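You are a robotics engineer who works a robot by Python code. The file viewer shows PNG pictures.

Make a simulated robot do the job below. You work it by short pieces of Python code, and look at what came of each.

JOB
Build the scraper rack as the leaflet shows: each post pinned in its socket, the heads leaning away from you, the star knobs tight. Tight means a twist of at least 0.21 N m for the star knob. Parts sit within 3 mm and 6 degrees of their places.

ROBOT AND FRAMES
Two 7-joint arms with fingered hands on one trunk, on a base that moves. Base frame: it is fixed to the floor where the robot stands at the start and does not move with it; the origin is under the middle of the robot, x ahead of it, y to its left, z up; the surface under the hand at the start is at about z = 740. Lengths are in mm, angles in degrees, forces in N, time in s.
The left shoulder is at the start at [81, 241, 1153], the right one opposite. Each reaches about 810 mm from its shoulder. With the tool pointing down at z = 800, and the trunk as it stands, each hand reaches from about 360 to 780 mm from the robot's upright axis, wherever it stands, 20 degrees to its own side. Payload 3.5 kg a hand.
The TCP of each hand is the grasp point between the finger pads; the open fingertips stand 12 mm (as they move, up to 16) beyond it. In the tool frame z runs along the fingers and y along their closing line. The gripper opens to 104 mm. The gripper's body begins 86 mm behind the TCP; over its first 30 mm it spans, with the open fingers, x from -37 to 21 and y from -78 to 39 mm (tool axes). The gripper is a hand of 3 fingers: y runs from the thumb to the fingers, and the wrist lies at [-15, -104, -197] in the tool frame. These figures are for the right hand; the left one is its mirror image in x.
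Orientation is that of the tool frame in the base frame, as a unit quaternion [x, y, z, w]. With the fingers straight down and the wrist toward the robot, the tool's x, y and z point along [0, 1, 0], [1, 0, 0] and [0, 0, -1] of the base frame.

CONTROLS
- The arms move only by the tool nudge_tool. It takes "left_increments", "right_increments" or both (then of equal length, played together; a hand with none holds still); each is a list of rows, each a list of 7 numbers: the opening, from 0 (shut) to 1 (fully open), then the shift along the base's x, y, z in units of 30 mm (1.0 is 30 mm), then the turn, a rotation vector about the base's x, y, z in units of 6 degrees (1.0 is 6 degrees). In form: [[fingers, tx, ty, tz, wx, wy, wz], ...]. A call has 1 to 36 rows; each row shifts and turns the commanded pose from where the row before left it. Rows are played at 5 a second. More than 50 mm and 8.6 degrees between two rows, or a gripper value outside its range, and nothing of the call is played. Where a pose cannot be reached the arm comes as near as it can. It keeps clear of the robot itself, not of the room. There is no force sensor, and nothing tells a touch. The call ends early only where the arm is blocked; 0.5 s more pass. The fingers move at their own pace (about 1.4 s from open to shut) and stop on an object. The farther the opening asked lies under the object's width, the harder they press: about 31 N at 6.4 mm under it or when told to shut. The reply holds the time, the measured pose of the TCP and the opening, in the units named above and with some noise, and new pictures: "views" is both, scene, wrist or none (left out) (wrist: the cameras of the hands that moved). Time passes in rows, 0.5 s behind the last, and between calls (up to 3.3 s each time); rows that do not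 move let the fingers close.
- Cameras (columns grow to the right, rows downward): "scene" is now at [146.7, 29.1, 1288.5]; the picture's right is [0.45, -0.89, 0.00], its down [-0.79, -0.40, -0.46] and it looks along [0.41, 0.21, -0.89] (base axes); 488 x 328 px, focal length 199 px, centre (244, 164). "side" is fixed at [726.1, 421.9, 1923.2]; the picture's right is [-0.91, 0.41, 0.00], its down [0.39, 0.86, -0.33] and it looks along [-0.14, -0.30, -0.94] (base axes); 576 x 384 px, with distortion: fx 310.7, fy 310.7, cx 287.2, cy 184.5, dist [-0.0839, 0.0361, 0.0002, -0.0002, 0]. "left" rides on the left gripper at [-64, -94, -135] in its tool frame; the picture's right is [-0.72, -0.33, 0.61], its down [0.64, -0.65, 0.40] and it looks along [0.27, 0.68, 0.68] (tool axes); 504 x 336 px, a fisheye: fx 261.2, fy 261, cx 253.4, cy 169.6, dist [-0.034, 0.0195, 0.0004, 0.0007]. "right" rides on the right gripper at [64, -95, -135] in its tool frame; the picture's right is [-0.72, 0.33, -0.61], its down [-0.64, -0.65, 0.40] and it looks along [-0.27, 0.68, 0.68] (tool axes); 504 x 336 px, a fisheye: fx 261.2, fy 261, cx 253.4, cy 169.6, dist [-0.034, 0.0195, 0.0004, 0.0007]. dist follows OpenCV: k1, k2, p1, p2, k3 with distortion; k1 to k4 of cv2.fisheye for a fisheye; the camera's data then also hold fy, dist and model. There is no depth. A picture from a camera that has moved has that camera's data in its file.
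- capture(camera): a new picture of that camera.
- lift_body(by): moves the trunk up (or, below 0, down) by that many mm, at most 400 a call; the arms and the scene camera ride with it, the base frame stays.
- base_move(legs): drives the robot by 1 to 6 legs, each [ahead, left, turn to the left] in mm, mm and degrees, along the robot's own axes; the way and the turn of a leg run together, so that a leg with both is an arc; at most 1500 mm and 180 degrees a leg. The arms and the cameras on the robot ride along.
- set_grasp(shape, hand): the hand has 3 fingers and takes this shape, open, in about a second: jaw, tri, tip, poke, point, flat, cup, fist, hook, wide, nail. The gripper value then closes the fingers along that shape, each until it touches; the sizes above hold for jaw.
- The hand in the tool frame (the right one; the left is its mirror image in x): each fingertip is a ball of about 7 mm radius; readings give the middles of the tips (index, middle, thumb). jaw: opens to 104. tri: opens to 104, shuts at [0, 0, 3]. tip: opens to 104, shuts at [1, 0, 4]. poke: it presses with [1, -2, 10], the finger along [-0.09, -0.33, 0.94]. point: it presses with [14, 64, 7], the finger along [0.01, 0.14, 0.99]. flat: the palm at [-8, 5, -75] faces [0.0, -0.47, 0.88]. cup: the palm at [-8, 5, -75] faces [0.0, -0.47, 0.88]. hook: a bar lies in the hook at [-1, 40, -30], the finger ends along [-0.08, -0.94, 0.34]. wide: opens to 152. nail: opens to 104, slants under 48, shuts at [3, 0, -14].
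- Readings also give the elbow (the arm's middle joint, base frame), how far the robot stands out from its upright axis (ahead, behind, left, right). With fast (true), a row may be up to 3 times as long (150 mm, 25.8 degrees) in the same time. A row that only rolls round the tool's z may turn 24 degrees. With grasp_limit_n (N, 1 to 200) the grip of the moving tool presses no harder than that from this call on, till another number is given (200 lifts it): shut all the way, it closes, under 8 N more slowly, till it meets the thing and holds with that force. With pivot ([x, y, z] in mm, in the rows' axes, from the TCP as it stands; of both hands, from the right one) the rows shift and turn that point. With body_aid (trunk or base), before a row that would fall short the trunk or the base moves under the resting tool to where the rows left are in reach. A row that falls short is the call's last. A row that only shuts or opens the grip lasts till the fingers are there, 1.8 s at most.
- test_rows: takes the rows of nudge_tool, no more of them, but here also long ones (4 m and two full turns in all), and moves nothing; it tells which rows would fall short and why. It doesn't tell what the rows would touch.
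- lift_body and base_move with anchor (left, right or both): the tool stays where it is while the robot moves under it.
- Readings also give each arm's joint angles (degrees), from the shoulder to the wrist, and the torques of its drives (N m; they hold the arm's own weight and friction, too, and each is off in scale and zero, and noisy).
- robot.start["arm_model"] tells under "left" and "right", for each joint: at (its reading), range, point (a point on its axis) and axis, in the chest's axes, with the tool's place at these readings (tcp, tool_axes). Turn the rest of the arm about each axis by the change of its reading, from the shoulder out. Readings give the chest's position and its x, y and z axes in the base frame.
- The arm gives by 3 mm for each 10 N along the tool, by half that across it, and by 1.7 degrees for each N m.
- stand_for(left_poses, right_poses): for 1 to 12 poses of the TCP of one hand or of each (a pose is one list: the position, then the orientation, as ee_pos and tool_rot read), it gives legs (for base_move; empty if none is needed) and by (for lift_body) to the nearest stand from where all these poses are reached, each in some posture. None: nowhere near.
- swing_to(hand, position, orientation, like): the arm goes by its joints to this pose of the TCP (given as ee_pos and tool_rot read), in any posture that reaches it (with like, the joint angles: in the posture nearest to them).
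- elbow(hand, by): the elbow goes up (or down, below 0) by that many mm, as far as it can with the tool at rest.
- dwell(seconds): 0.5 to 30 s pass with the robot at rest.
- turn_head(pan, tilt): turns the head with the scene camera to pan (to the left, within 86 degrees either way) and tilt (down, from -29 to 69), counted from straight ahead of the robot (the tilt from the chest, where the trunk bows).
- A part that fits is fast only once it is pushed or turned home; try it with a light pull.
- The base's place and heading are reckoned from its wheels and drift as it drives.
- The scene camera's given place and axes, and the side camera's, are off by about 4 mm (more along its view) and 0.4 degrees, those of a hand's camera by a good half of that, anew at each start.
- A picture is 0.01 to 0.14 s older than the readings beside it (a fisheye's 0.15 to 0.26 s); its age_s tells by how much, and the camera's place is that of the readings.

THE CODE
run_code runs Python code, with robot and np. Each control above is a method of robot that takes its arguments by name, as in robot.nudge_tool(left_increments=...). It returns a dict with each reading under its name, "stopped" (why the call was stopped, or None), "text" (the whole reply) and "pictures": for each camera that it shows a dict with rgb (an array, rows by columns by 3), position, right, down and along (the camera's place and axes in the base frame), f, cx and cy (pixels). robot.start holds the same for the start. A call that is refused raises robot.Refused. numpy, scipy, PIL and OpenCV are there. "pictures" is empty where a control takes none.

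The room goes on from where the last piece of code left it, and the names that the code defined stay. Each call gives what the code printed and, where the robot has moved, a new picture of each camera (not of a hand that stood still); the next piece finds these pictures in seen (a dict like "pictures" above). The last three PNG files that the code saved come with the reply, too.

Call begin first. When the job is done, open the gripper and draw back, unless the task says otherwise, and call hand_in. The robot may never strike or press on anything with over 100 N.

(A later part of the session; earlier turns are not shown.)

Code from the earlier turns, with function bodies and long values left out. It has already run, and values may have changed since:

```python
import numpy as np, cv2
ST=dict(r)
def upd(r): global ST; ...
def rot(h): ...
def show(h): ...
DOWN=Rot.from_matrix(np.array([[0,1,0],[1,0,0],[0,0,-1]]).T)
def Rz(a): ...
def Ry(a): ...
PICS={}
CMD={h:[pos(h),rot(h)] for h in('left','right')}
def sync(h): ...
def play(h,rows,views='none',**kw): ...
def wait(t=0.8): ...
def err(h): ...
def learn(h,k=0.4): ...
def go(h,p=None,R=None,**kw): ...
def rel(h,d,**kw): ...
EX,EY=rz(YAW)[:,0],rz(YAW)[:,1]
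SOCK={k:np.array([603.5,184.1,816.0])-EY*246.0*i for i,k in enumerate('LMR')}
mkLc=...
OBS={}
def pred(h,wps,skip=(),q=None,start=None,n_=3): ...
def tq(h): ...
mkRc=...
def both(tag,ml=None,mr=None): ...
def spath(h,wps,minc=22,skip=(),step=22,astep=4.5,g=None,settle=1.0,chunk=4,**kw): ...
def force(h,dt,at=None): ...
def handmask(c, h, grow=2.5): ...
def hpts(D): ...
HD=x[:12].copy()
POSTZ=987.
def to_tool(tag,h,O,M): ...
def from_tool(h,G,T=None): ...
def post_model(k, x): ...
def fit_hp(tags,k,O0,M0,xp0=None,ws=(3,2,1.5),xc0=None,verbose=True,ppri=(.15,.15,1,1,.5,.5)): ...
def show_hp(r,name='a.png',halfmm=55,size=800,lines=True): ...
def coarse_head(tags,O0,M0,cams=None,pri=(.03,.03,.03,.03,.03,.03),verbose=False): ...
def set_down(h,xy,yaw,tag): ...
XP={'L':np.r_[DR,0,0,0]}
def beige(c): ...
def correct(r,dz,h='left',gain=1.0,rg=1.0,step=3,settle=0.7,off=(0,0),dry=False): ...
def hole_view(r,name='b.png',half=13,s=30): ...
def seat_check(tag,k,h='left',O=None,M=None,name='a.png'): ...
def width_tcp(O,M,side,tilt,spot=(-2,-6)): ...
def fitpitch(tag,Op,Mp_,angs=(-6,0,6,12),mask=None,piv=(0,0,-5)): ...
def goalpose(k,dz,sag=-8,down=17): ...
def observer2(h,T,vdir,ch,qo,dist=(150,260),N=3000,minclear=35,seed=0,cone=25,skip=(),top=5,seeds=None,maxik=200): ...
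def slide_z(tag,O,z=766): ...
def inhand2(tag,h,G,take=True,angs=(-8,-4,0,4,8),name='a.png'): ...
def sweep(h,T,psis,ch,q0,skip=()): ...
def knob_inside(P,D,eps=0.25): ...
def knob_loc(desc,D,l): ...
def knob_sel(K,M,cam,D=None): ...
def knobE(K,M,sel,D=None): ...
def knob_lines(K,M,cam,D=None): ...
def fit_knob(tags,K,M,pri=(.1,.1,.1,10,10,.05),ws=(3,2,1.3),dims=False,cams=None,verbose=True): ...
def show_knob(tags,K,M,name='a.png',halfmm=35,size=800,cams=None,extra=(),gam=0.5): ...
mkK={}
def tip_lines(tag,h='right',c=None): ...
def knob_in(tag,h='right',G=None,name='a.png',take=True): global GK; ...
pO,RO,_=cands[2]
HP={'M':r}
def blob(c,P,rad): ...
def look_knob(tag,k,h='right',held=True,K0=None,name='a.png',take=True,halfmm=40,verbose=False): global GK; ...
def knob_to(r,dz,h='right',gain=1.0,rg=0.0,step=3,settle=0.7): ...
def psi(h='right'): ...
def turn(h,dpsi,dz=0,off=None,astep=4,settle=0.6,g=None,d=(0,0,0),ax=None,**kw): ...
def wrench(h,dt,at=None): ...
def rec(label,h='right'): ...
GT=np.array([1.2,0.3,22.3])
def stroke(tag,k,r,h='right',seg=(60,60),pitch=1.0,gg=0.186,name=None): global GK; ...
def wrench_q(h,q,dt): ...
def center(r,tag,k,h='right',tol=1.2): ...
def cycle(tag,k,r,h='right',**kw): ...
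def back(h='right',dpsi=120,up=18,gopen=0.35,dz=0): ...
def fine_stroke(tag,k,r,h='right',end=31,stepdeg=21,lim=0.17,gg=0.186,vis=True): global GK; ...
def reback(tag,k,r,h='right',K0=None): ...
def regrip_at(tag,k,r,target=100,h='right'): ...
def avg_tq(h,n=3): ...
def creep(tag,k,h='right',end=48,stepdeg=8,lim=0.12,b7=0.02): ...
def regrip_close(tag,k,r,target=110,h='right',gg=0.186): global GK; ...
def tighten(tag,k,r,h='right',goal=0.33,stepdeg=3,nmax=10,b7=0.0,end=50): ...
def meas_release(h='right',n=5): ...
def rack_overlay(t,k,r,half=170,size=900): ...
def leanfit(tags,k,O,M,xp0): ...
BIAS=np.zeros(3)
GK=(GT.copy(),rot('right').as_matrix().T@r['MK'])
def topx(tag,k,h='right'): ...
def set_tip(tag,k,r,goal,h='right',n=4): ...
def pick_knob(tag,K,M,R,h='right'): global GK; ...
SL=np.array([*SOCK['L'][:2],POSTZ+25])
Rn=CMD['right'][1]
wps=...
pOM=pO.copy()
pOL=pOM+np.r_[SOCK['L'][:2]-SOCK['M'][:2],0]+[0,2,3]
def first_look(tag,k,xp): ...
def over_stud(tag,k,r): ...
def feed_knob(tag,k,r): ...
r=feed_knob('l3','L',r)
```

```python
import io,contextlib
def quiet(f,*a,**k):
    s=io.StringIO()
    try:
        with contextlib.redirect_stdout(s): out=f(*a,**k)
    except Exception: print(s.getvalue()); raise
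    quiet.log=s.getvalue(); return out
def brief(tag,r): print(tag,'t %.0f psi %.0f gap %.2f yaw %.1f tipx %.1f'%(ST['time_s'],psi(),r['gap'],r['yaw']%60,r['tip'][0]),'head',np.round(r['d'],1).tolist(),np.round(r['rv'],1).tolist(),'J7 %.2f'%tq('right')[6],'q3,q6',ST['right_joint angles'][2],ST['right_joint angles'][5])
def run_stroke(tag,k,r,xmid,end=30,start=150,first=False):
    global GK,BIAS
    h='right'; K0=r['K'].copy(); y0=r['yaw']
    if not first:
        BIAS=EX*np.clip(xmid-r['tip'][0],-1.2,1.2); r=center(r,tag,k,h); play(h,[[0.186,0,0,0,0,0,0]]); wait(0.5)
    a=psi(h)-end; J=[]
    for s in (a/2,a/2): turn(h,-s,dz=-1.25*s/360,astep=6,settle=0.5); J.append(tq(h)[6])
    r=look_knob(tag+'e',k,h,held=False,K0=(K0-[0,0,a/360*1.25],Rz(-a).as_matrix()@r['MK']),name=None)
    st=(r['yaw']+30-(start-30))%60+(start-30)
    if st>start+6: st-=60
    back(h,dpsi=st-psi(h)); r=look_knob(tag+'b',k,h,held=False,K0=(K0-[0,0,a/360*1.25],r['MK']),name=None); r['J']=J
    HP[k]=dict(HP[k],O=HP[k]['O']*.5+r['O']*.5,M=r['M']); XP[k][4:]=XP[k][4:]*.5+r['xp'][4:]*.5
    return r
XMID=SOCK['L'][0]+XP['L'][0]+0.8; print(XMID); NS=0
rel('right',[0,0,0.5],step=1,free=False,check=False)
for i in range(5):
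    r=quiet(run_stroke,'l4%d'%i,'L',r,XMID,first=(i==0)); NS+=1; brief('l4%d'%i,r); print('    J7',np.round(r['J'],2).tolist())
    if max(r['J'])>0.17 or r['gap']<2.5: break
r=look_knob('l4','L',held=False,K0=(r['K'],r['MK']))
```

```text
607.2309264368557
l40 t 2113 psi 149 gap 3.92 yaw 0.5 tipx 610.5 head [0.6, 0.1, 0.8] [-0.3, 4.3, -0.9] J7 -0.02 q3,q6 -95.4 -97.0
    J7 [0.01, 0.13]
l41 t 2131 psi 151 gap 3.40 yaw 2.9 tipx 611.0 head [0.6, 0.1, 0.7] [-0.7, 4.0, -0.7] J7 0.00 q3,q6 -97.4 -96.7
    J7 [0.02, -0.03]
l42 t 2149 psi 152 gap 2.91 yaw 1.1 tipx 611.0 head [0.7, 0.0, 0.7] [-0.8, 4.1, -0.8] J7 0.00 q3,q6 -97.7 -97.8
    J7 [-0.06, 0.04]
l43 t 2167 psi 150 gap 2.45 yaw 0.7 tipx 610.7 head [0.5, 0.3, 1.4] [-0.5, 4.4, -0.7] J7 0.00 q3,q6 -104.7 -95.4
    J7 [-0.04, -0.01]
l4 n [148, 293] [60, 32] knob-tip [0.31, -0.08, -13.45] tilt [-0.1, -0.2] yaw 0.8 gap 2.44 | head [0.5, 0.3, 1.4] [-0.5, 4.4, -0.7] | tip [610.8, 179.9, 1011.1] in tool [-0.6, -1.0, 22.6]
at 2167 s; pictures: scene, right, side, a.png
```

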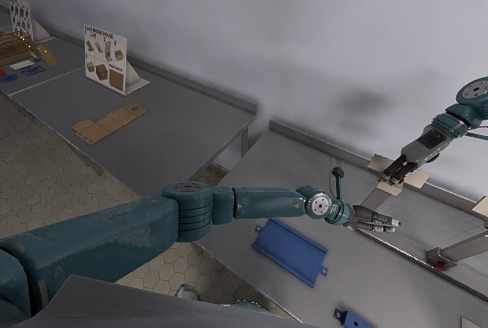

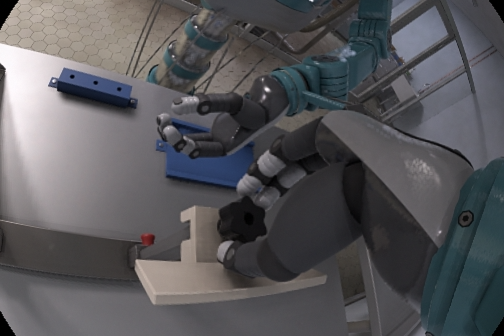

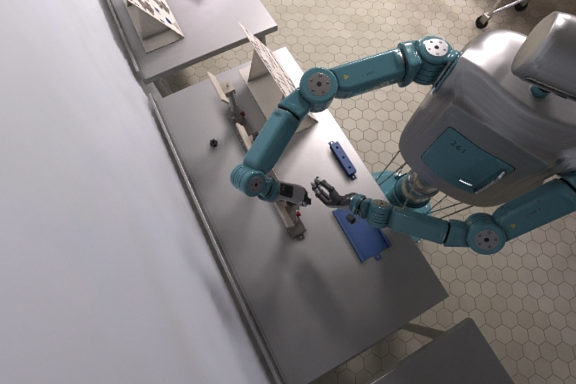

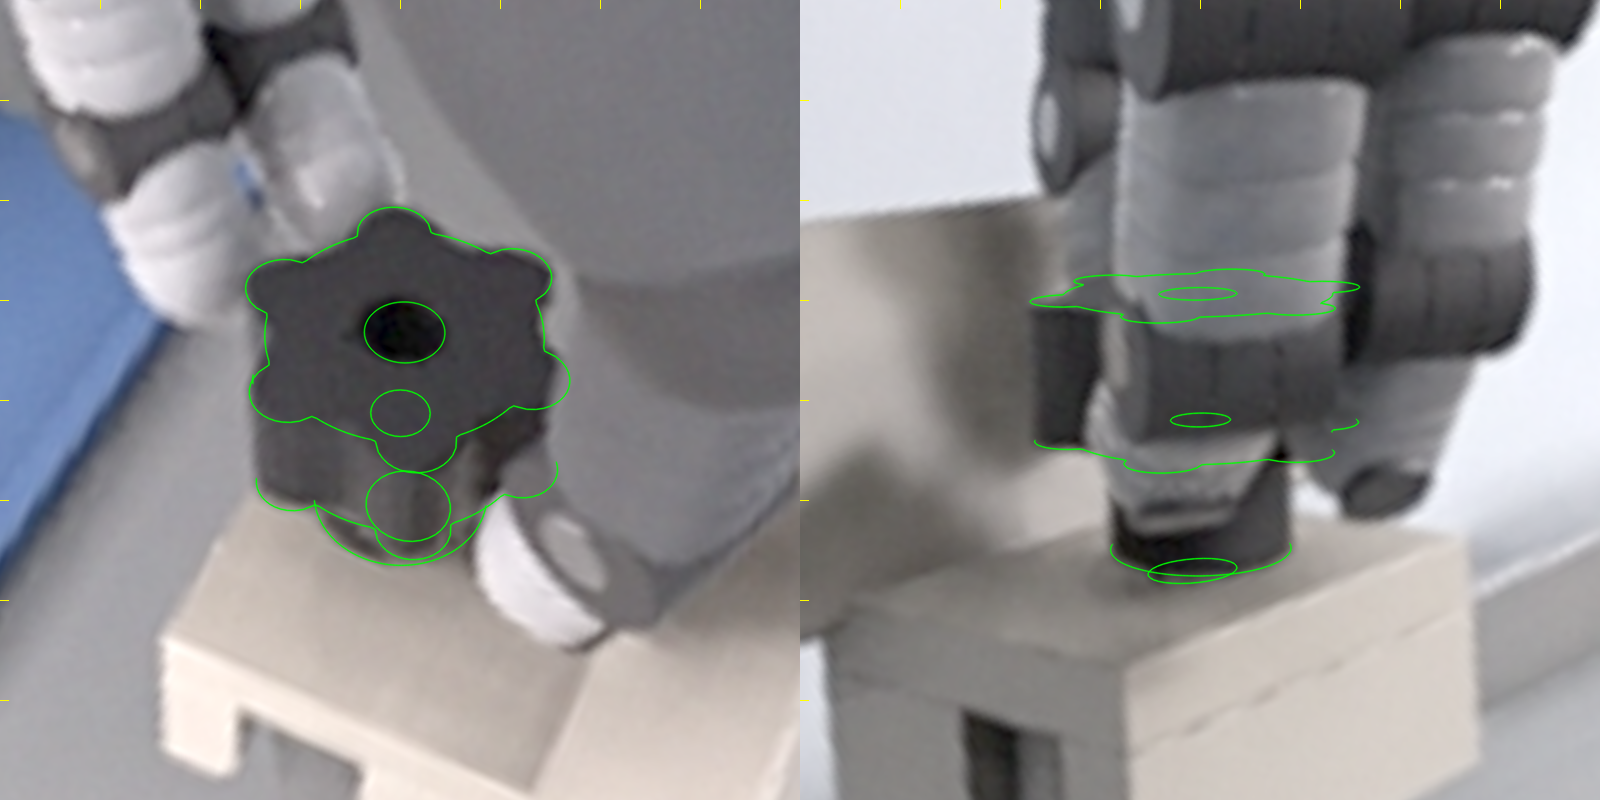

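```python
for i in range(6):
    r=quiet(run_stroke,'l5%d'%i,'L',r,XMID); NS+=1; brief('l5%d'%i,r); print('    J7',np.round(r['J'],2).tolist())
    if max(r['J'])>0.17 or r['gap']<0.8: break
r=look_knob('l5','L',held=False,K0=(r['K'],r['MK'])); print(NS)
```

```text
l50 t 2186 psi 150 gap 2.16 yaw 1.7 tipx 612.1 head [0.4, 0.3, 0.9] [-0.7, 4.1, -0.6] J7 0.00 q3,q6 -103.5 -96.0
    J7 [-0.04, 0.04]
l51 t 2204 psi 151 gap 1.71 yaw 2.5 tipx 609.8 head [0.2, 0.4, 0.8] [-0.7, 4.1, -0.9] J7 0.00 q3,q6 -100.5 -96.5
    J7 [0.03, 0.0]
l52 t 2223 psi 152 gap 1.32 yaw 1.1 tipx 610.6 head [0.5, 0.2, 0.4] [-0.9, 3.9, -0.7] J7 0.01 q3,q6 -103.9 -95.5
    J7 [0.04, 0.1]
l53 t 2242 psi 151 gap 0.94 yaw 1.4 tipx 611.7 head [0.6, 0.2, 0.5] [-0.7, 4.0, -0.8] J7 0.00 q3,q6 -105.5 -95.3
    J7 [0.01, 0.07]
l54 t 2260 psi 151 gap 0.57 yaw 1.9 tipx 611.3 head [0.8, 0.0, 0.2] [-0.8, 3.9, -0.9] J7 0.01 q3,q6 -104.1 -95.1
    J7 [0.03, 0.05]
l5 n [143, 283] [58, 29] knob-tip [0.46, -0.38, -16.5] tilt [-0.1, -0.0] yaw 1.8 gap 0.56 | head [0.8, 0.0, 0.3] [-0.8, 4.0, -0.8] | tip [611.4, 179.5, 1011.2] in tool [1.2, -2.4, 22.8]
9
at 2260 s; pictures: scene, side, a.png
```

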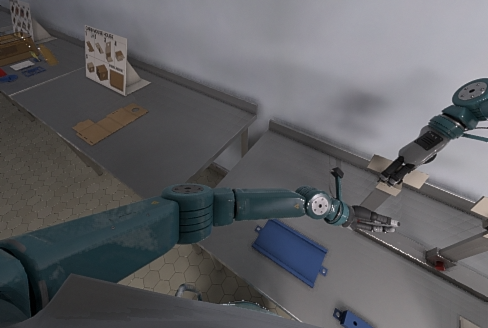

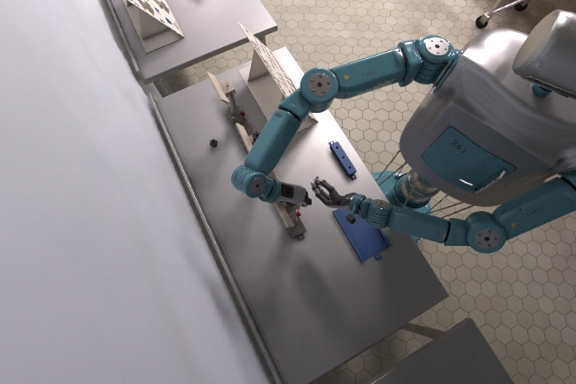

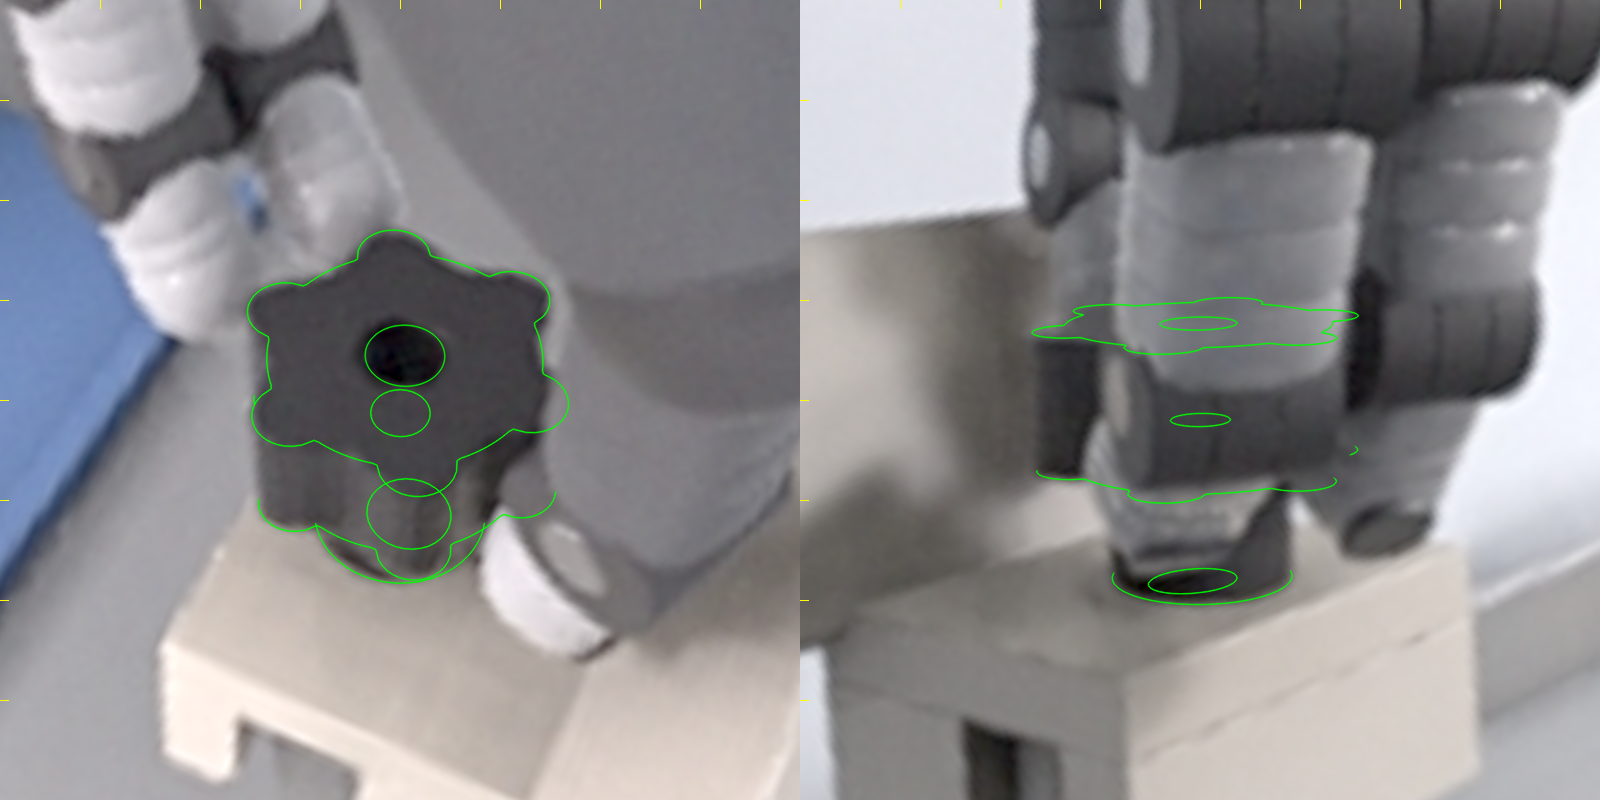

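```python
for i in range(5):
    r=quiet(run_stroke,'l6%d'%i,'L',r,XMID,end=65,start=125); brief('l6%d'%i,r); print('    J7',np.round(r['J'],2).tolist())
    if max(r['J'])>0.11: break
r=look_knob('l6','L',held=False,K0=(r['K'],r['MK']))
```

```text
l60 t 2276 psi 126 gap 0.38 yaw 36.3 tipx 611.3 head [0.4, 0.6, 0.1] [-0.7, 2.9, -1.3] J7 0.00 q3,q6 -104.8 -78.1
    J7 [0.03, 0.0]
l61 t 2290 psi 124 gap 0.30 yaw 33.5 tipx 611.2 head [0.8, 0.4, 0.1] [-0.7, 2.2, -1.4] J7 -0.01 q3,q6 -106.1 -76.6
    J7 [0.0, 0.07]
l62 t 2304 psi 124 gap 0.18 yaw 35.4 tipx 609.9 head [0.5, 0.7, -0.6] [-0.7, 1.5, -1.7] J7 -0.02 q3,q6 -106.6 -76.0
    J7 [0.01, 0.03]
l63 t 2319 psi 127 gap 0.03 yaw 36.7 tipx 607.6 head [0.5, 0.6, 0.2] [-0.6, 0.8, -2.2] J7 -0.01 q3,q6 -104.0 -78.1
    J7 [0.02, 0.02]
l64 t 2332 psi 125 gap -0.01 yaw 35.1 tipx 607.7 head [0.6, 0.6, 0.1] [-0.7, 0.0, -2.1] J7 0.01 q3,q6 -106.9 -76.7
    J7 [0.01, 0.0]
l6 n [189, 313] [57, 27] knob-tip [0.29, -0.2, -17.28] tilt [-0.1, -0.8] yaw 35.1 gap -0.01 | head [0.6, 0.6, 0.1] [-0.6, 0.0, -2.1] | tip [607.7, 179.6, 1011.3] in tool [1.3, -0.6, 22.9]
at 2332 s; pictures: scene, right, side, a.png
```

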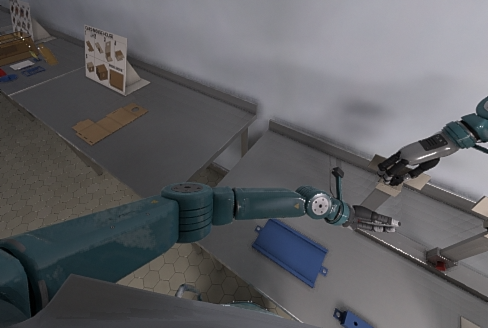

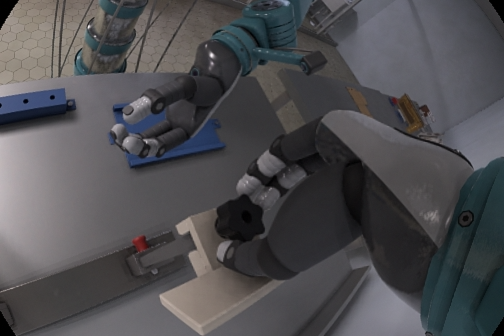

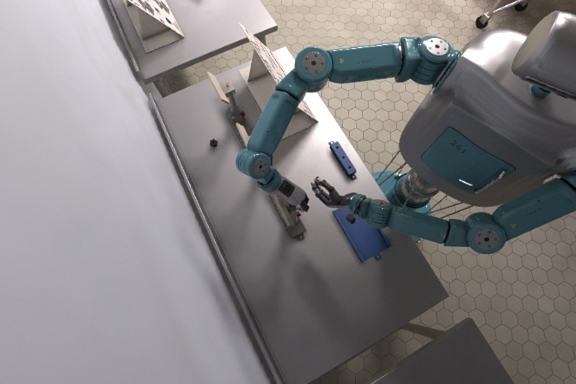

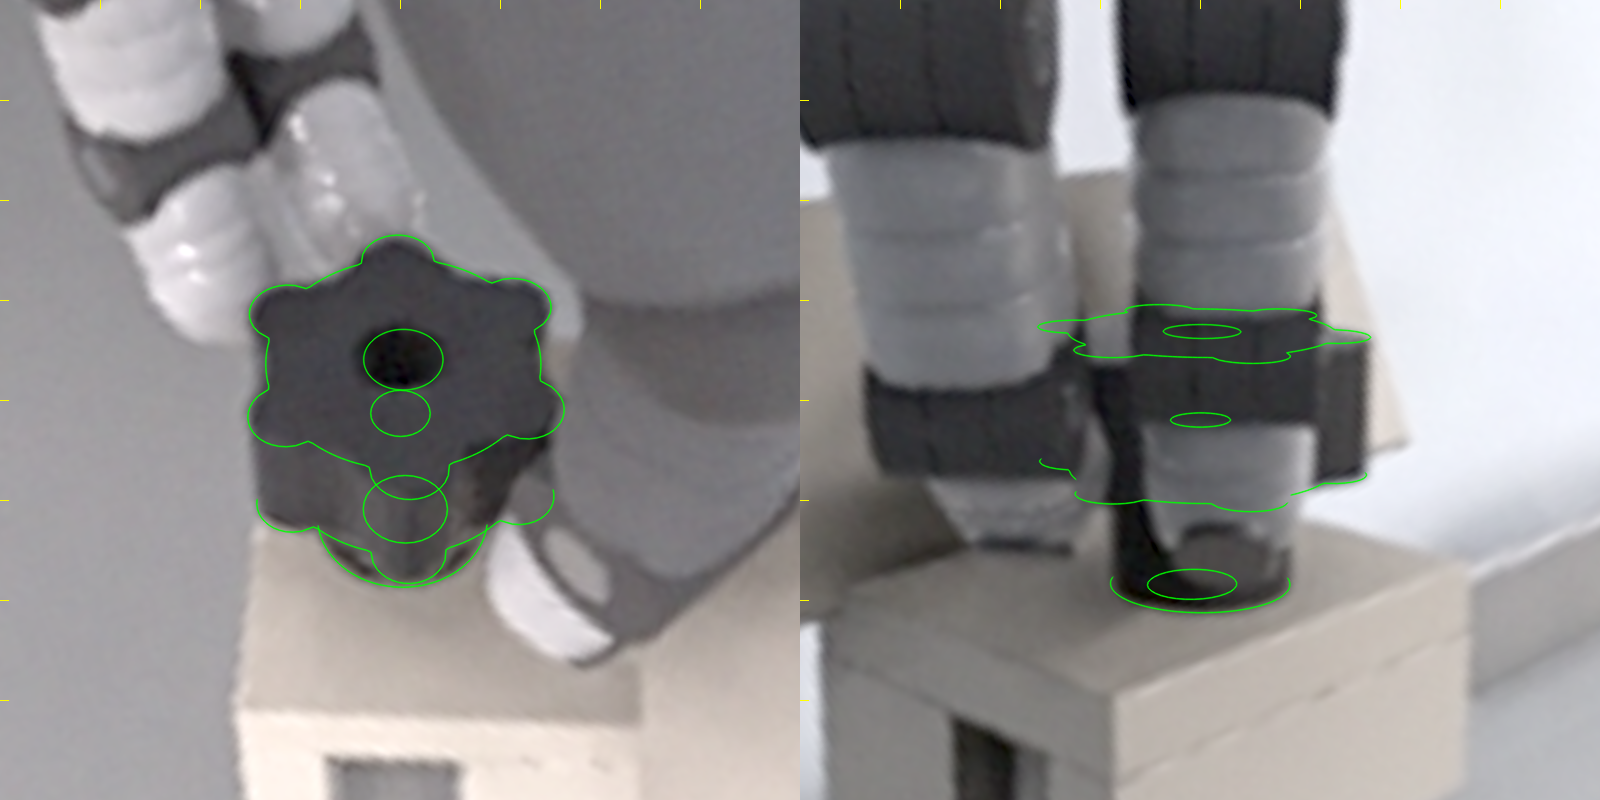

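```python
def tighten2(tag,k,r,h='right',goal=0.36,stepdeg=6,end=58,gg=0.14,close=True):
    global GK,BIAS
    if close:
        BIAS=np.zeros(3); r=quiet(center,r,tag,k,h); b7=avg_tq(h,2).mean(0)[6]; play(h,[[gg,0,0,0,0,0,0]]); wait(0.6); print('closed psi %.0f base J7 %.2f'%(psi(h),b7))
    yprev=r['yaw']; tot=0; i=0; R0=None; r['hit']=False; K0=r['K'].copy(); Mk=r['MK']
    while psi(h)-stepdeg>=end:
        turn(h,-stepdeg,astep=2,settle=0.5); T=avg_tq(h,2).mean(0)
        r=quiet(look_knob,'%s%d'%(tag,i),k,h,held=False,K0=(K0,Rz(-stepdeg*0.6).as_matrix()@Mk),name=None); Mk=r['MK']; K0=r['K'].copy(); i+=1
        d=(r['yaw']-yprev+30)%60-30; yprev=r['yaw']; tot+=d
        print('  psi %.1f J7 %.2f'%(psi(h),T[6]),T[4:6].round(2).tolist(),'knob %.1f tot %.1f'%(d,tot),'yaw err %.1f'%err(h)[1][2],'tipx %.1f'%r['tip'][0],'head yaw %.1f'%r['rv'][2])
        r['hit']=T[6]>goal
        if r['hit']: break
    return r
r=tighten2('l7','L',r)
```

```text
closed psi 125 base J7 -0.01
  psi 119.4 J7 0.02 [0.7, -0.24] knob -2.7 tot -2.7 yaw err 0.0 tipx 605.0 head yaw -1.9
  psi 113.4 J7 0.01 [0.55, -0.11] knob -7.5 tot -10.2 yaw err 0.1 tipx 605.8 head yaw -2.0
  psi 107.4 J7 0.04 [0.5, -0.11] knob -5.7 tot -15.9 yaw err 0.3 tipx 607.7 head yaw -1.5
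  psi 101.4 J7 0.07 [0.71, -0.0] knob -4.3 tot -20.2 yaw err 0.3 tipx 608.0 head yaw -2.1
  psi 95.4 J7 0.09 [0.72, 0.16] knob -6.8 tot -27.0 yaw err 0.4 tipx 607.4 head yaw -1.2
  psi 89.4 J7 0.15 [0.77, 0.34] knob -6.7 tot -33.8 yaw err 0.4 tipx 606.4 head yaw 0.6
  psi 83.4 J7 0.10 [0.51, 0.29] knob -5.5 tot -39.3 yaw err 0.4 tipx 606.6 head yaw -0.2
  psi 77.4 J7 0.21 [0.6, 0.52] knob -4.8 tot -44.1 yaw err 0.2 tipx 606.1 head yaw -0.2
  psi 71.4 J7 0.16 [0.42, 0.58] knob -5.3 tot -49.4 yaw err 0.5 tipx 608.9 head yaw -0.6
  psi 65.4 J7 0.22 [0.4, 0.54] knob -7.5 tot -56.9 yaw err 0.6 tipx 606.9 head yaw -1.0
  psi 59.4 J7 0.32 [0.47, 1.02] knob -6.5 tot -63.3 yaw err 0.2 tipx 607.4 head yaw -1.1
at 2356 s; pictures: scene, right, side
```

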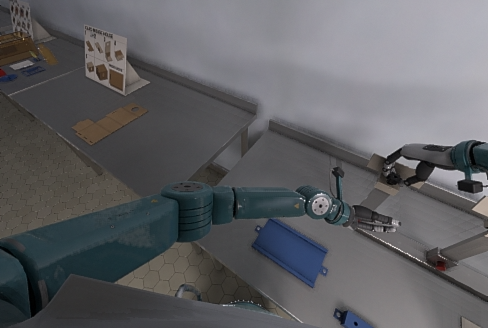

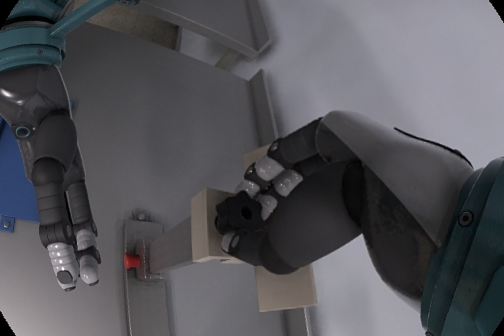

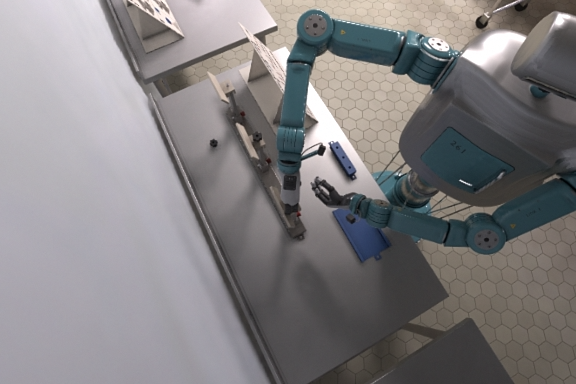

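```python
dt,q=meas_release(n=3)
r=look_knob('l8','L',held=False,K0=(r['K'],r['MK']),name=None)
r=regrip_at('l8','L',r,target=115)
r=tighten2('l9','L',r,stepdeg=5,goal=0.38)
```

```text
dt [0.01, -0.85, 0.73, 0.85, 0.4, 0.46, 0.32] sd [0.02, 0.06, 0.09, 0.02, 0.0, 0.03, 0.01]
wrench [0.72, -3.22, 0.16, 0.01, 0.05, 0.3] spring back [0.14, 0.08, -0.22]
l8 n [117, 232] [55, 47] knob-tip [-0.26, 0.13, -17.72] tilt [0.0, -0.3] yaw 33.8 gap -0.67 | head [-0.4, -1.5, 0.3] [0.0, 0.8, -1.1] | tip [608.9, 183.4, 1011.1] in tool [0.6, 1.4, 23.4]
  path err [ 0.2  3.9 -1.4] [ 0.1  0.1 -0. ]
l8b n [187, 316] [59, 23] knob-tip [0.32, -0.17, -17.27] tilt [-0.5, -0.5] yaw 33.2 gap -0.05 | head [0.4, 0.9, 0.1] [-0.5, 0.2, -2.1] | tip [607.8, 179.6, 1011.2] in tool [2.1, -2.0, 22.5]
closed psi 124 base J7 0.00
  psi 118.9 J7 0.07 [0.48, -0.02] knob -0.5 tot -0.5 yaw err 0.3 tipx 606.7 head yaw -2.1
  psi 113.9 J7 0.12 [0.34, 0.11] knob -4.4 tot -4.9 yaw err 0.4 tipx 607.9 head yaw -2.1
  psi 108.9 J7 0.11 [0.28, 0.11] knob -6.1 tot -11.0 yaw err 0.7 tipx 608.0 head yaw -2.1
  psi 103.9 J7 0.15 [0.47, 0.37] knob -5.7 tot -16.7 yaw err 0.6 tipx 608.0 head yaw -2.1
  psi 98.9 J7 0.22 [0.57, 0.18] knob -4.2 tot -20.9 yaw err 0.4 tipx 608.1 head yaw -2.0
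  psi 93.9 J7 0.23 [0.42, 0.29] knob -6.4 tot -27.3 yaw err 0.6 tipx 608.1 head yaw -2.1
  psi 88.9 J7 0.23 [0.41, 0.4] knob -3.5 tot -30.8 yaw err 0.6 tipx 608.1 head yaw -2.0
  psi 83.9 J7 0.22 [0.31, 0.7] knob -4.3 tot -35.1 yaw err 0.5 tipx 608.4 head yaw -2.2
  psi 78.9 J7 0.34 [0.42, 0.57] knob -3.0 tot -38.1 yaw err 0.8 tipx 606.8 head yaw -2.3
  psi 73.9 J7 0.27 [0.13, 0.72] knob -4.0 tot -42.0 yaw err 0.8 tipx 608.1 head yaw -2.2
  psi 68.9 J7 0.23 [0.07, 0.7] knob -1.0 tot -43.1 yaw err 0.6 tipx 609.8 head yaw -2.2
  psi 63.9 J7 0.23 [0.08, 0.77] knob 3.0 tot -40.0 yaw err 0.4 tipx 610.9 head yaw -2.5
  psi 58.9 J7 0.28 [0.01, 1.02] knob -2.4 tot -42.4 yaw err 0.7 tipx 611.9 head yaw -3.0
at 2398 s; pictures: scene, side
```

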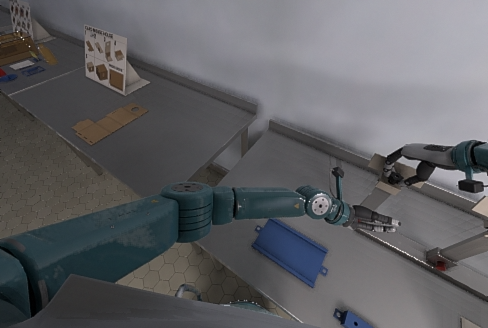

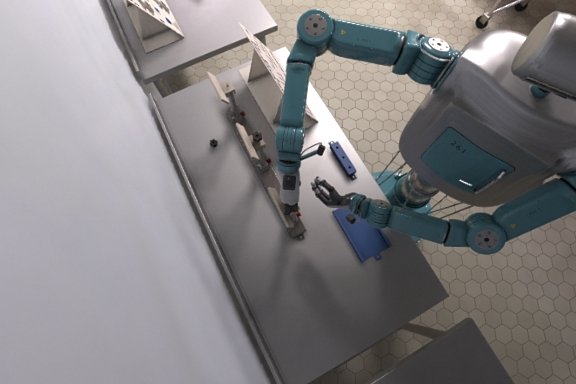

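```python
r=look_knob('l10','L',held=False,K0=(r['K'],r['MK'])); print(ST['right_fingertips'])
dt,q=meas_release(n=4)
r=look_knob('l11','L',held=False,K0=(r['K'],r['MK']),name=None)
```

```text
l10 n [114, 240] [43, 32] knob-tip [0.17, 0.07, -17.16] tilt [-4.0, -4.3] yaw 51.2 gap 0.56 | head [-1.5, -0.5, -0.4] [0.1, -1.3, -3.1] | tip [612.1, 182.2, 1011.1] in tool [-0.5, 2.1, 22.5]
[[9.0, 18.0, 3.1], [-9.1, 19.1, 4.4], [-0.7, -18.3, 2.2]]
dt [1.94, 0.03, 2.0, -1.07, -0.07, 0.57, 0.32] sd [0.03, 0.07, 0.03, 0.09, 0.02, 0.01, 0.0]
wrench [-1.97, -0.51, -3.55, 0.12, -0.0, 0.45] spring back [-0.0, 0.0, -0.58]
l11 n [140, 295] [52, 55] knob-tip [0.51, -0.53, -17.05] tilt [0.3, -0.0] yaw 50.2 gap -0.05 | head [0.8, 0.4, 0.4] [-0.0, 0.3, -2.0] | tip [612.0, 180.3, 1011.0] in tool [-0.8, -0.2, 22.1]
at 2404 s; pictures: scene, right, side, a.png
```

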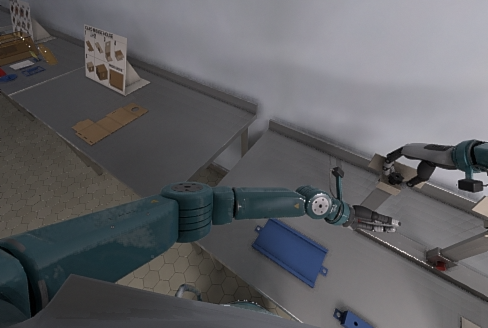

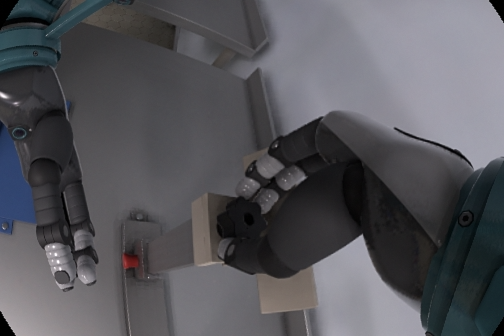

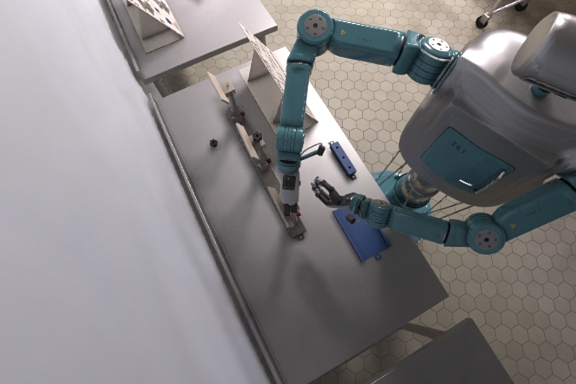

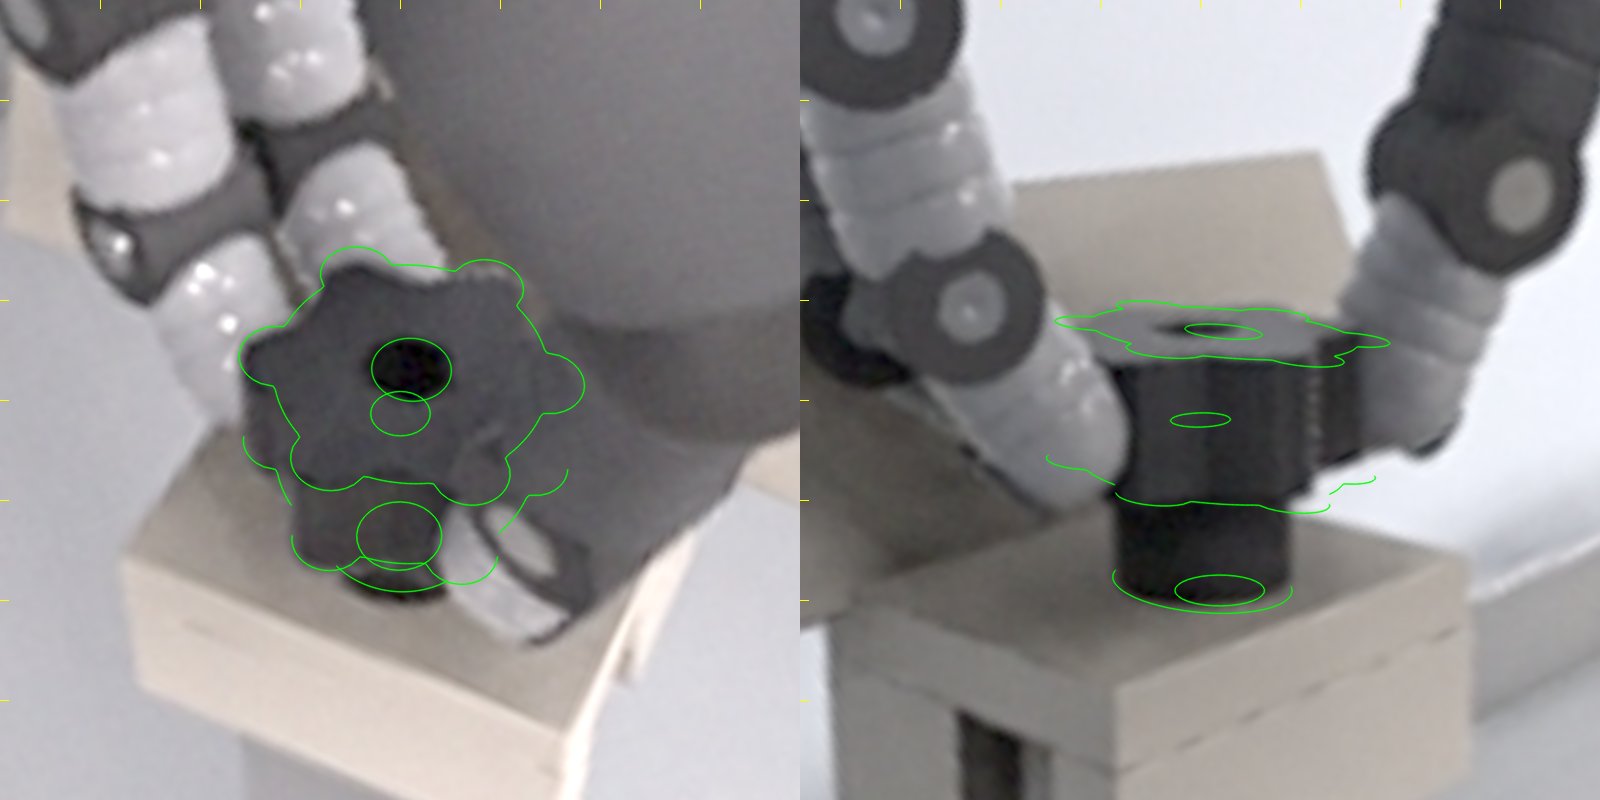

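```python
y_before=r['yaw']; KL=(r['K'],r['MK'])
st=(r['yaw']-80)%60+80; back('right',dpsi=st-psi(),gopen=0.38); r=look_knob('l12','L',held=False,K0=KL,name=None)
G=to_tool(r['tags'][0],'right',r['K'],r['MK']); e=G[0]-(GT+[0,1.5,0]); rel('right',CMD['right'][1].apply(e)*0.8,step=2); print(psi(),e)
b7=avg_tq('right',2).mean(0)[6]; play('right',[[0.15,0,0,0,0,0,0]]); wait(0.6); print(b7,ST['right_fingertips'])
r=tighten2('l13','L',r,stepdeg=3,goal=0.33,end=80,close=False)
dt,q=meas_release(n=4)
r=look_knob('l14','L',held=False,K0=(r['K'],r['MK'])); print('net turn',(r['yaw']-y_before+30)%60-30)
```

```text
l12 n [183, 217] [52, 16] knob-tip [1.04, -1.36, -17.31] tilt [-3.9, -1.2] yaw 50.2 gap 0.62 | head [-0.6, -0.0, -0.7] [-0.9, -2.7, -2.3] | tip [612.0, 180.2, 1011.1] in tool [-0.8, -2.8, 21.0]
109.9792041151724 [-2.  -4.6 -1.3]
-0.005 [[9.9, 21.5, 3.7], [-9.0, 19.0, 3.2], [-1.0, -18.1, 2.2]]
  psi 107.0 J7 0.08 [0.88, 0.0] knob -0.3 tot -0.3 yaw err 0.2 tipx 611.3 head yaw -1.6
  psi 104.0 J7 0.09 [0.92, 0.21] knob -0.7 tot -1.0 yaw err 0.2 tipx 611.8 head yaw -2.3
  psi 101.0 J7 0.25 [0.9, 0.56] knob -0.6 tot -1.6 yaw err 0.7 tipx 611.6 head yaw -2.9
  psi 98.0 J7 0.18 [0.6, 0.7] knob -0.5 tot -2.1 yaw err 0.9 tipx 611.8 head yaw -3.1
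  psi 95.0 J7 0.17 [0.49, 1.06] knob 0.3 tot -1.8 yaw err 0.5 tipx 613.4 head yaw -3.2
  psi 92.0 J7 0.11 [0.34, 1.18] knob -0.2 tot -2.0 yaw err 0.9 tipx 612.8 head yaw -2.6
  psi 89.0 J7 0.21 [0.44, 1.34] knob -0.6 tot -2.6 yaw err 0.8 tipx 612.4 head yaw -2.0
  psi 86.0 J7 0.23 [0.36, 1.56] knob -3.9 tot -6.5 yaw err 0.8 tipx 612.4 head yaw -2.1
  psi 83.0 J7 0.25 [0.29, 1.53] knob -2.5 tot -9.0 yaw err 0.9 tipx 612.6 head yaw -2.3
dt [3.81, 0.45, 3.64, -1.73, 0.01, 1.31, 0.27] sd [0.01, 0.07, 0.04, 0.06, 0.0, 0.02, 0.01]
wrench [-4.16, -0.3, -6.75, 0.18, 0.03, 0.45] spring back [0.11, -0.01, -0.81]
l14 n [111, 256] [58, 37] knob-tip [0.72, -0.09, -17.02] tilt [0.3, 0.2] yaw 41.9 gap 0.13 | head [-0.5, 1.3, 0.2] [-0.1, -0.4, -2.4] | tip [611.7, 179.0, 1011.1] in tool [2.4, 2.2, 23.0]
net turn -8.313692763783195
at 2436 s; pictures: scene, right, side, a.png
```

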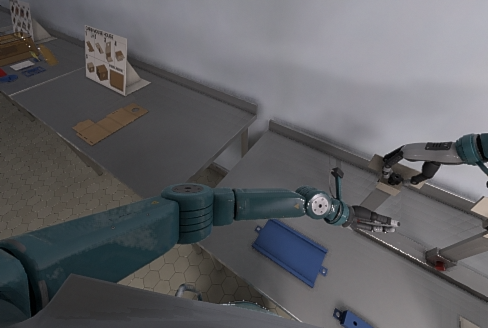

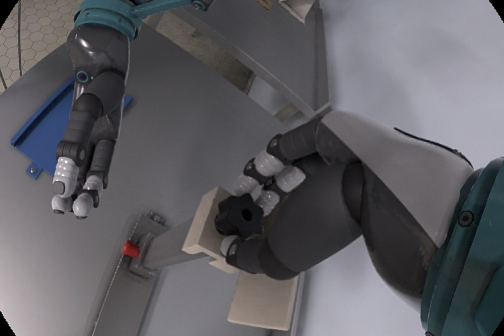

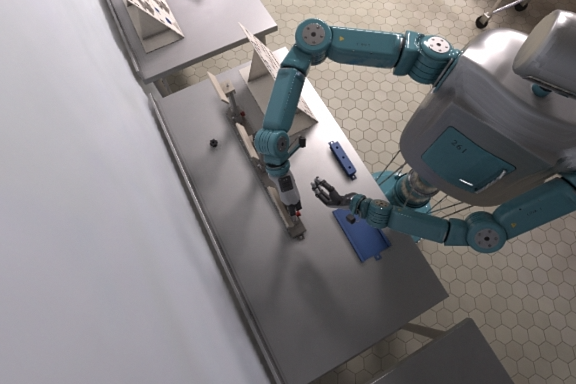

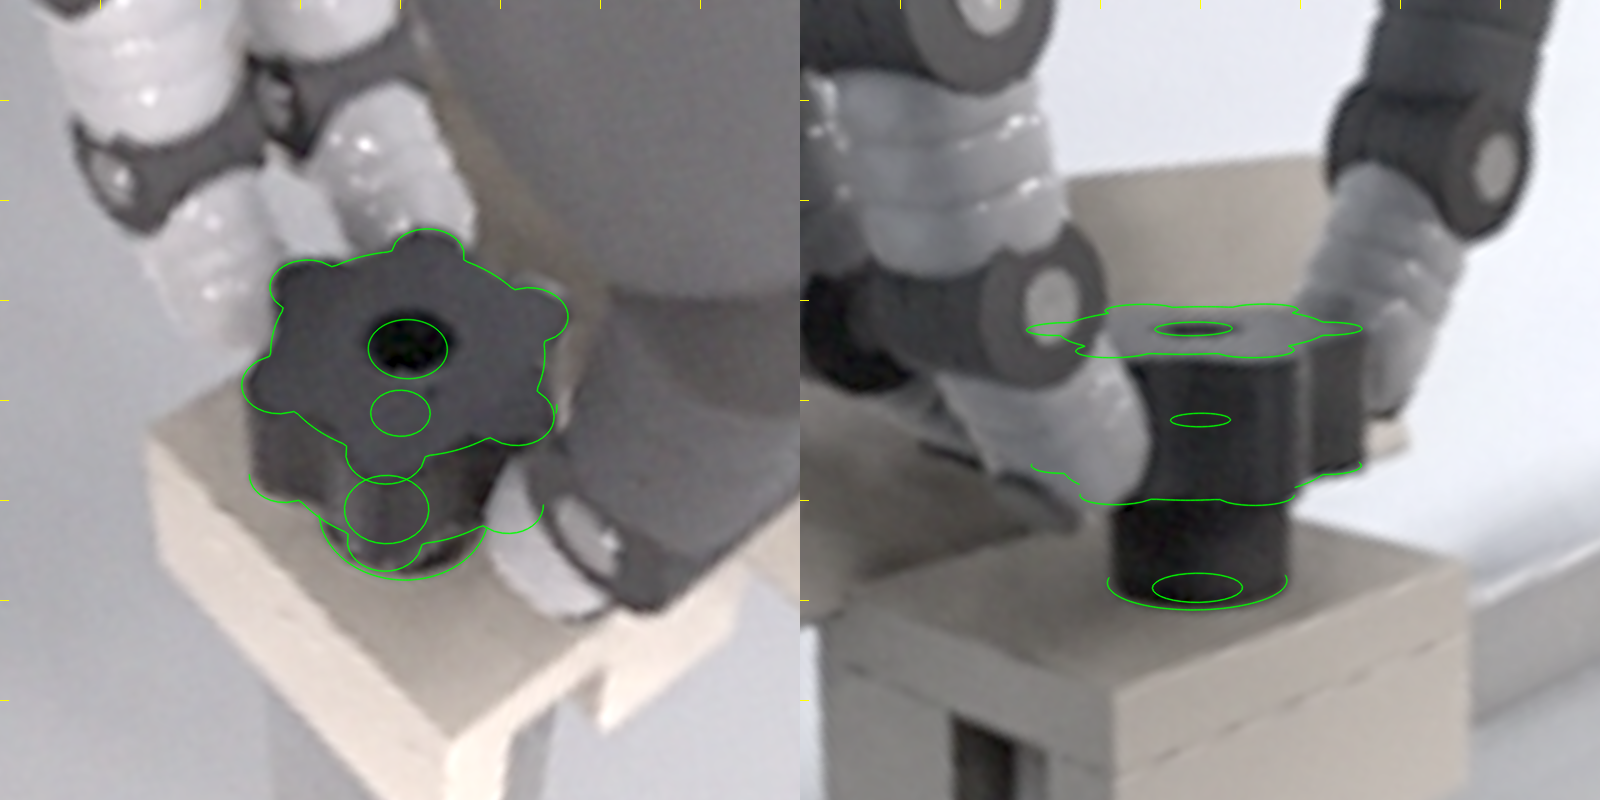

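```python
def upright_post(tag,k,r,goal,h='right'):
    global GK,BIAS
    r=quiet(regrip_at,tag,k,r,target=100); BIAS=np.zeros(3); r=quiet(center,r,tag,k,h); t0=avg_tq(h,2).mean(0)
    play(h,[[0.2,0,0,0,0,0,0]]); wait(0.6); GK=(GT.copy(),rot(h).as_matrix().T@r['MK']); r=topx(tag+'s',k,h)
    for i in range(6):
        e=goal-r['tip'][0]
        if abs(e)<0.6: break
        rel(h,EX*np.clip(e*0.75,-2.5,2.5),step=1.3,free=False,check=False,settle=0.6); r=topx('%s%d'%(tag,i),k,h); print('   >>',wrench(h,tq(h)-t0).round(2).tolist())
    play(h,[[0.27,0,0,0,0,0,0]]*2); wait(0.5); play(h,[[0.35,0,0,0,0,0,0]]*2); wait(0.6)
    go(h,CMD[h][0]+[0,0,27],step=5); wait(2)
    return look_knob(tag+'f',k,h,held=False,K0=(r['K'],r['MK']))
XP['L'][4]=4.0
r=upright_post('l15','L',r,606.9); print(r['xp'])
```

```text
l15s n [149, 216] [56, 35] knob-tip [-0.07, -0.41, -17.79] tilt [-0.8, -1.0] yaw 43.4 gap 0.10 | head [-0.1, 0.2, -0.5] [-0.2, -0.2, -1.9] | tip [611.8, 181.6, 1011.1] in tool [3.0, 1.9, 22.1]
l150 n [139, 298] [55, 38] knob-tip [0.15, -0.3, -17.91] tilt [0.2, 0.2] yaw 42.8 gap -0.04 | head [0.5, 0.7, -0.5] [-0.3, 0.2, -1.7] | tip [609.7, 180.7, 1011.1] in tool [2.2, 2.1, 22.5]
   >> [-0.12, -0.22, -2.86, 0.05, -0.04, -0.02]
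l151 n [147, 299] [57, 39] knob-tip [0.08, -0.12, -17.73] tilt [0.1, 0.3] yaw 42.3 gap -0.10 | head [0.4, 0.9, -0.3] [-0.3, 0.4, -1.9] | tip [608.2, 181.9, 1011.2] in tool [1.7, 1.3, 23.4]
   >> [0.11, 0.18, -3.36, 0.01, 0.01, 0.0]
l152 n [145, 300] [57, 39] knob-tip [-0.01, -0.07, -17.42] tilt [-0.0, 0.1] yaw 42.5 gap -0.10 | head [0.4, 0.9, 0.0] [-0.3, 0.3, -1.7] | tip [606.6, 182.8, 1011.1] in tool [1.9, 1.5, 23.2]
   >> [0.2, -0.07, -3.03, 0.04, 0.01, 0.02]
l15f n [92, 246] [22, 37] knob-tip [-3.55, 2.72, -16.16] tilt [-1.5, 2.7] yaw 45.3 gap -0.33 | head [-1.0, 1.6, 1.5] [0.3, 0.5, -2.7] | tip [610.4, 181.2, 1011.0] in tool [2.7, 2.5, 47.5]
[ 5.5 -4.5 -1.   0.1  1.3  1.4]
at 2457 s; pictures: scene, right, side, a.png
```

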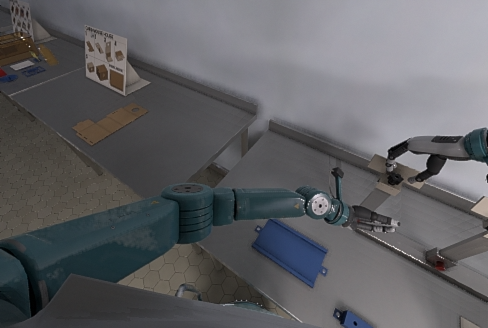

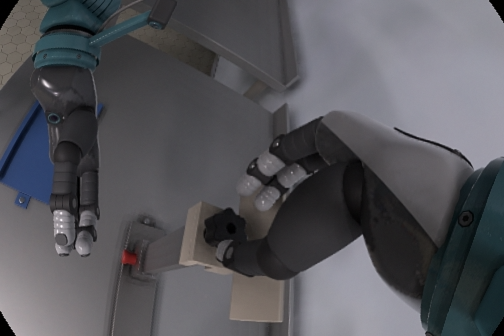

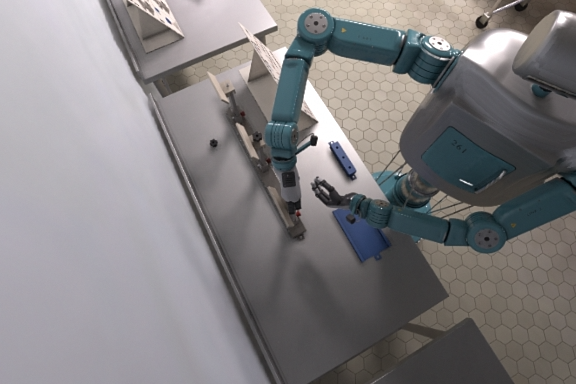

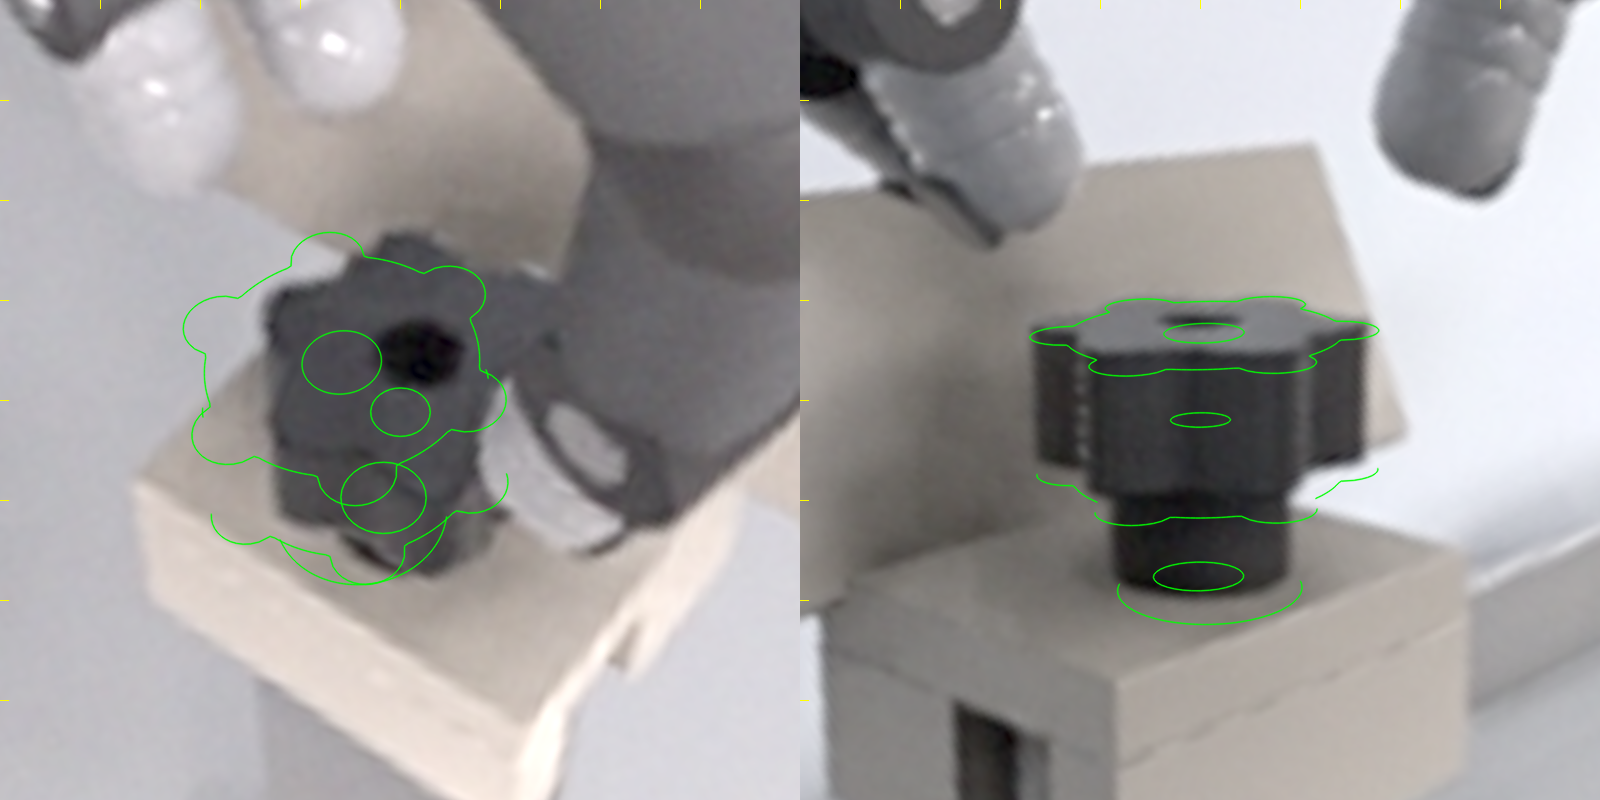

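```python
def relook(tag,k,yaw,h='right',take=True,name='a.png',xs=(0,2.5,5,-2.5)):
    o='left' if h=='right' else 'right'
    if take: both(tag); PICS[tag+o[0]]['tips_'+h]=np.array(ST[h+'_fingertips'])
    best=None; base=XP0[k]
    for lx in xs:
        xp=base.copy(); xp[4]=lx; xp[5]=0; C,Ms,top,Mp=post_model(k,xp); XP[k]=xp; HP[k]=dict(O=top+Mp[:,2]*(HD[4]+0.5),M=Rz(-2).as_matrix()@Mp)
        r=quiet(look_knob,tag,k,h,held=False,K0=(HP[k]['O'],Rz(yaw).as_matrix()),take=False,name=None); sc=sum(eval(quiet.log.split(' n ')[-1].split(' knob-tip')[0].replace('] [',',')))
        if best is None or sc>best[0]: best=(sc,r)
    r=best[1]; HP[k]=dict(O=r['O'],M=r['M']); XP[k]=base.copy(); XP[k][4:]=r['xp'][4:]
    r=look_knob(tag,k,h,held=False,K0=(r['K'],r['MK']),take=False,name=name); print('xp',r['xp']); return r
XP0={'L':np.array([2.9,-4.4,-0.9,0,0,0])}
r=relook('l16','L',42.5)
```

```text
l16 n [151, 302] [60, 73] knob-tip [0.08, -0.15, -17.71] tilt [0.1, 0.1] yaw 43.1 gap -0.19 | head [0.5, 0.7, -0.2] [-0.2, 0.3, -1.7] | tip [611.7, 180.4, 1011.0] in tool [-3.0, 0.8, 49.1]
xp [ 3.6 -4.  -0.9  0.   4.1  0. ]
at 2457 s; pictures: a.png
```

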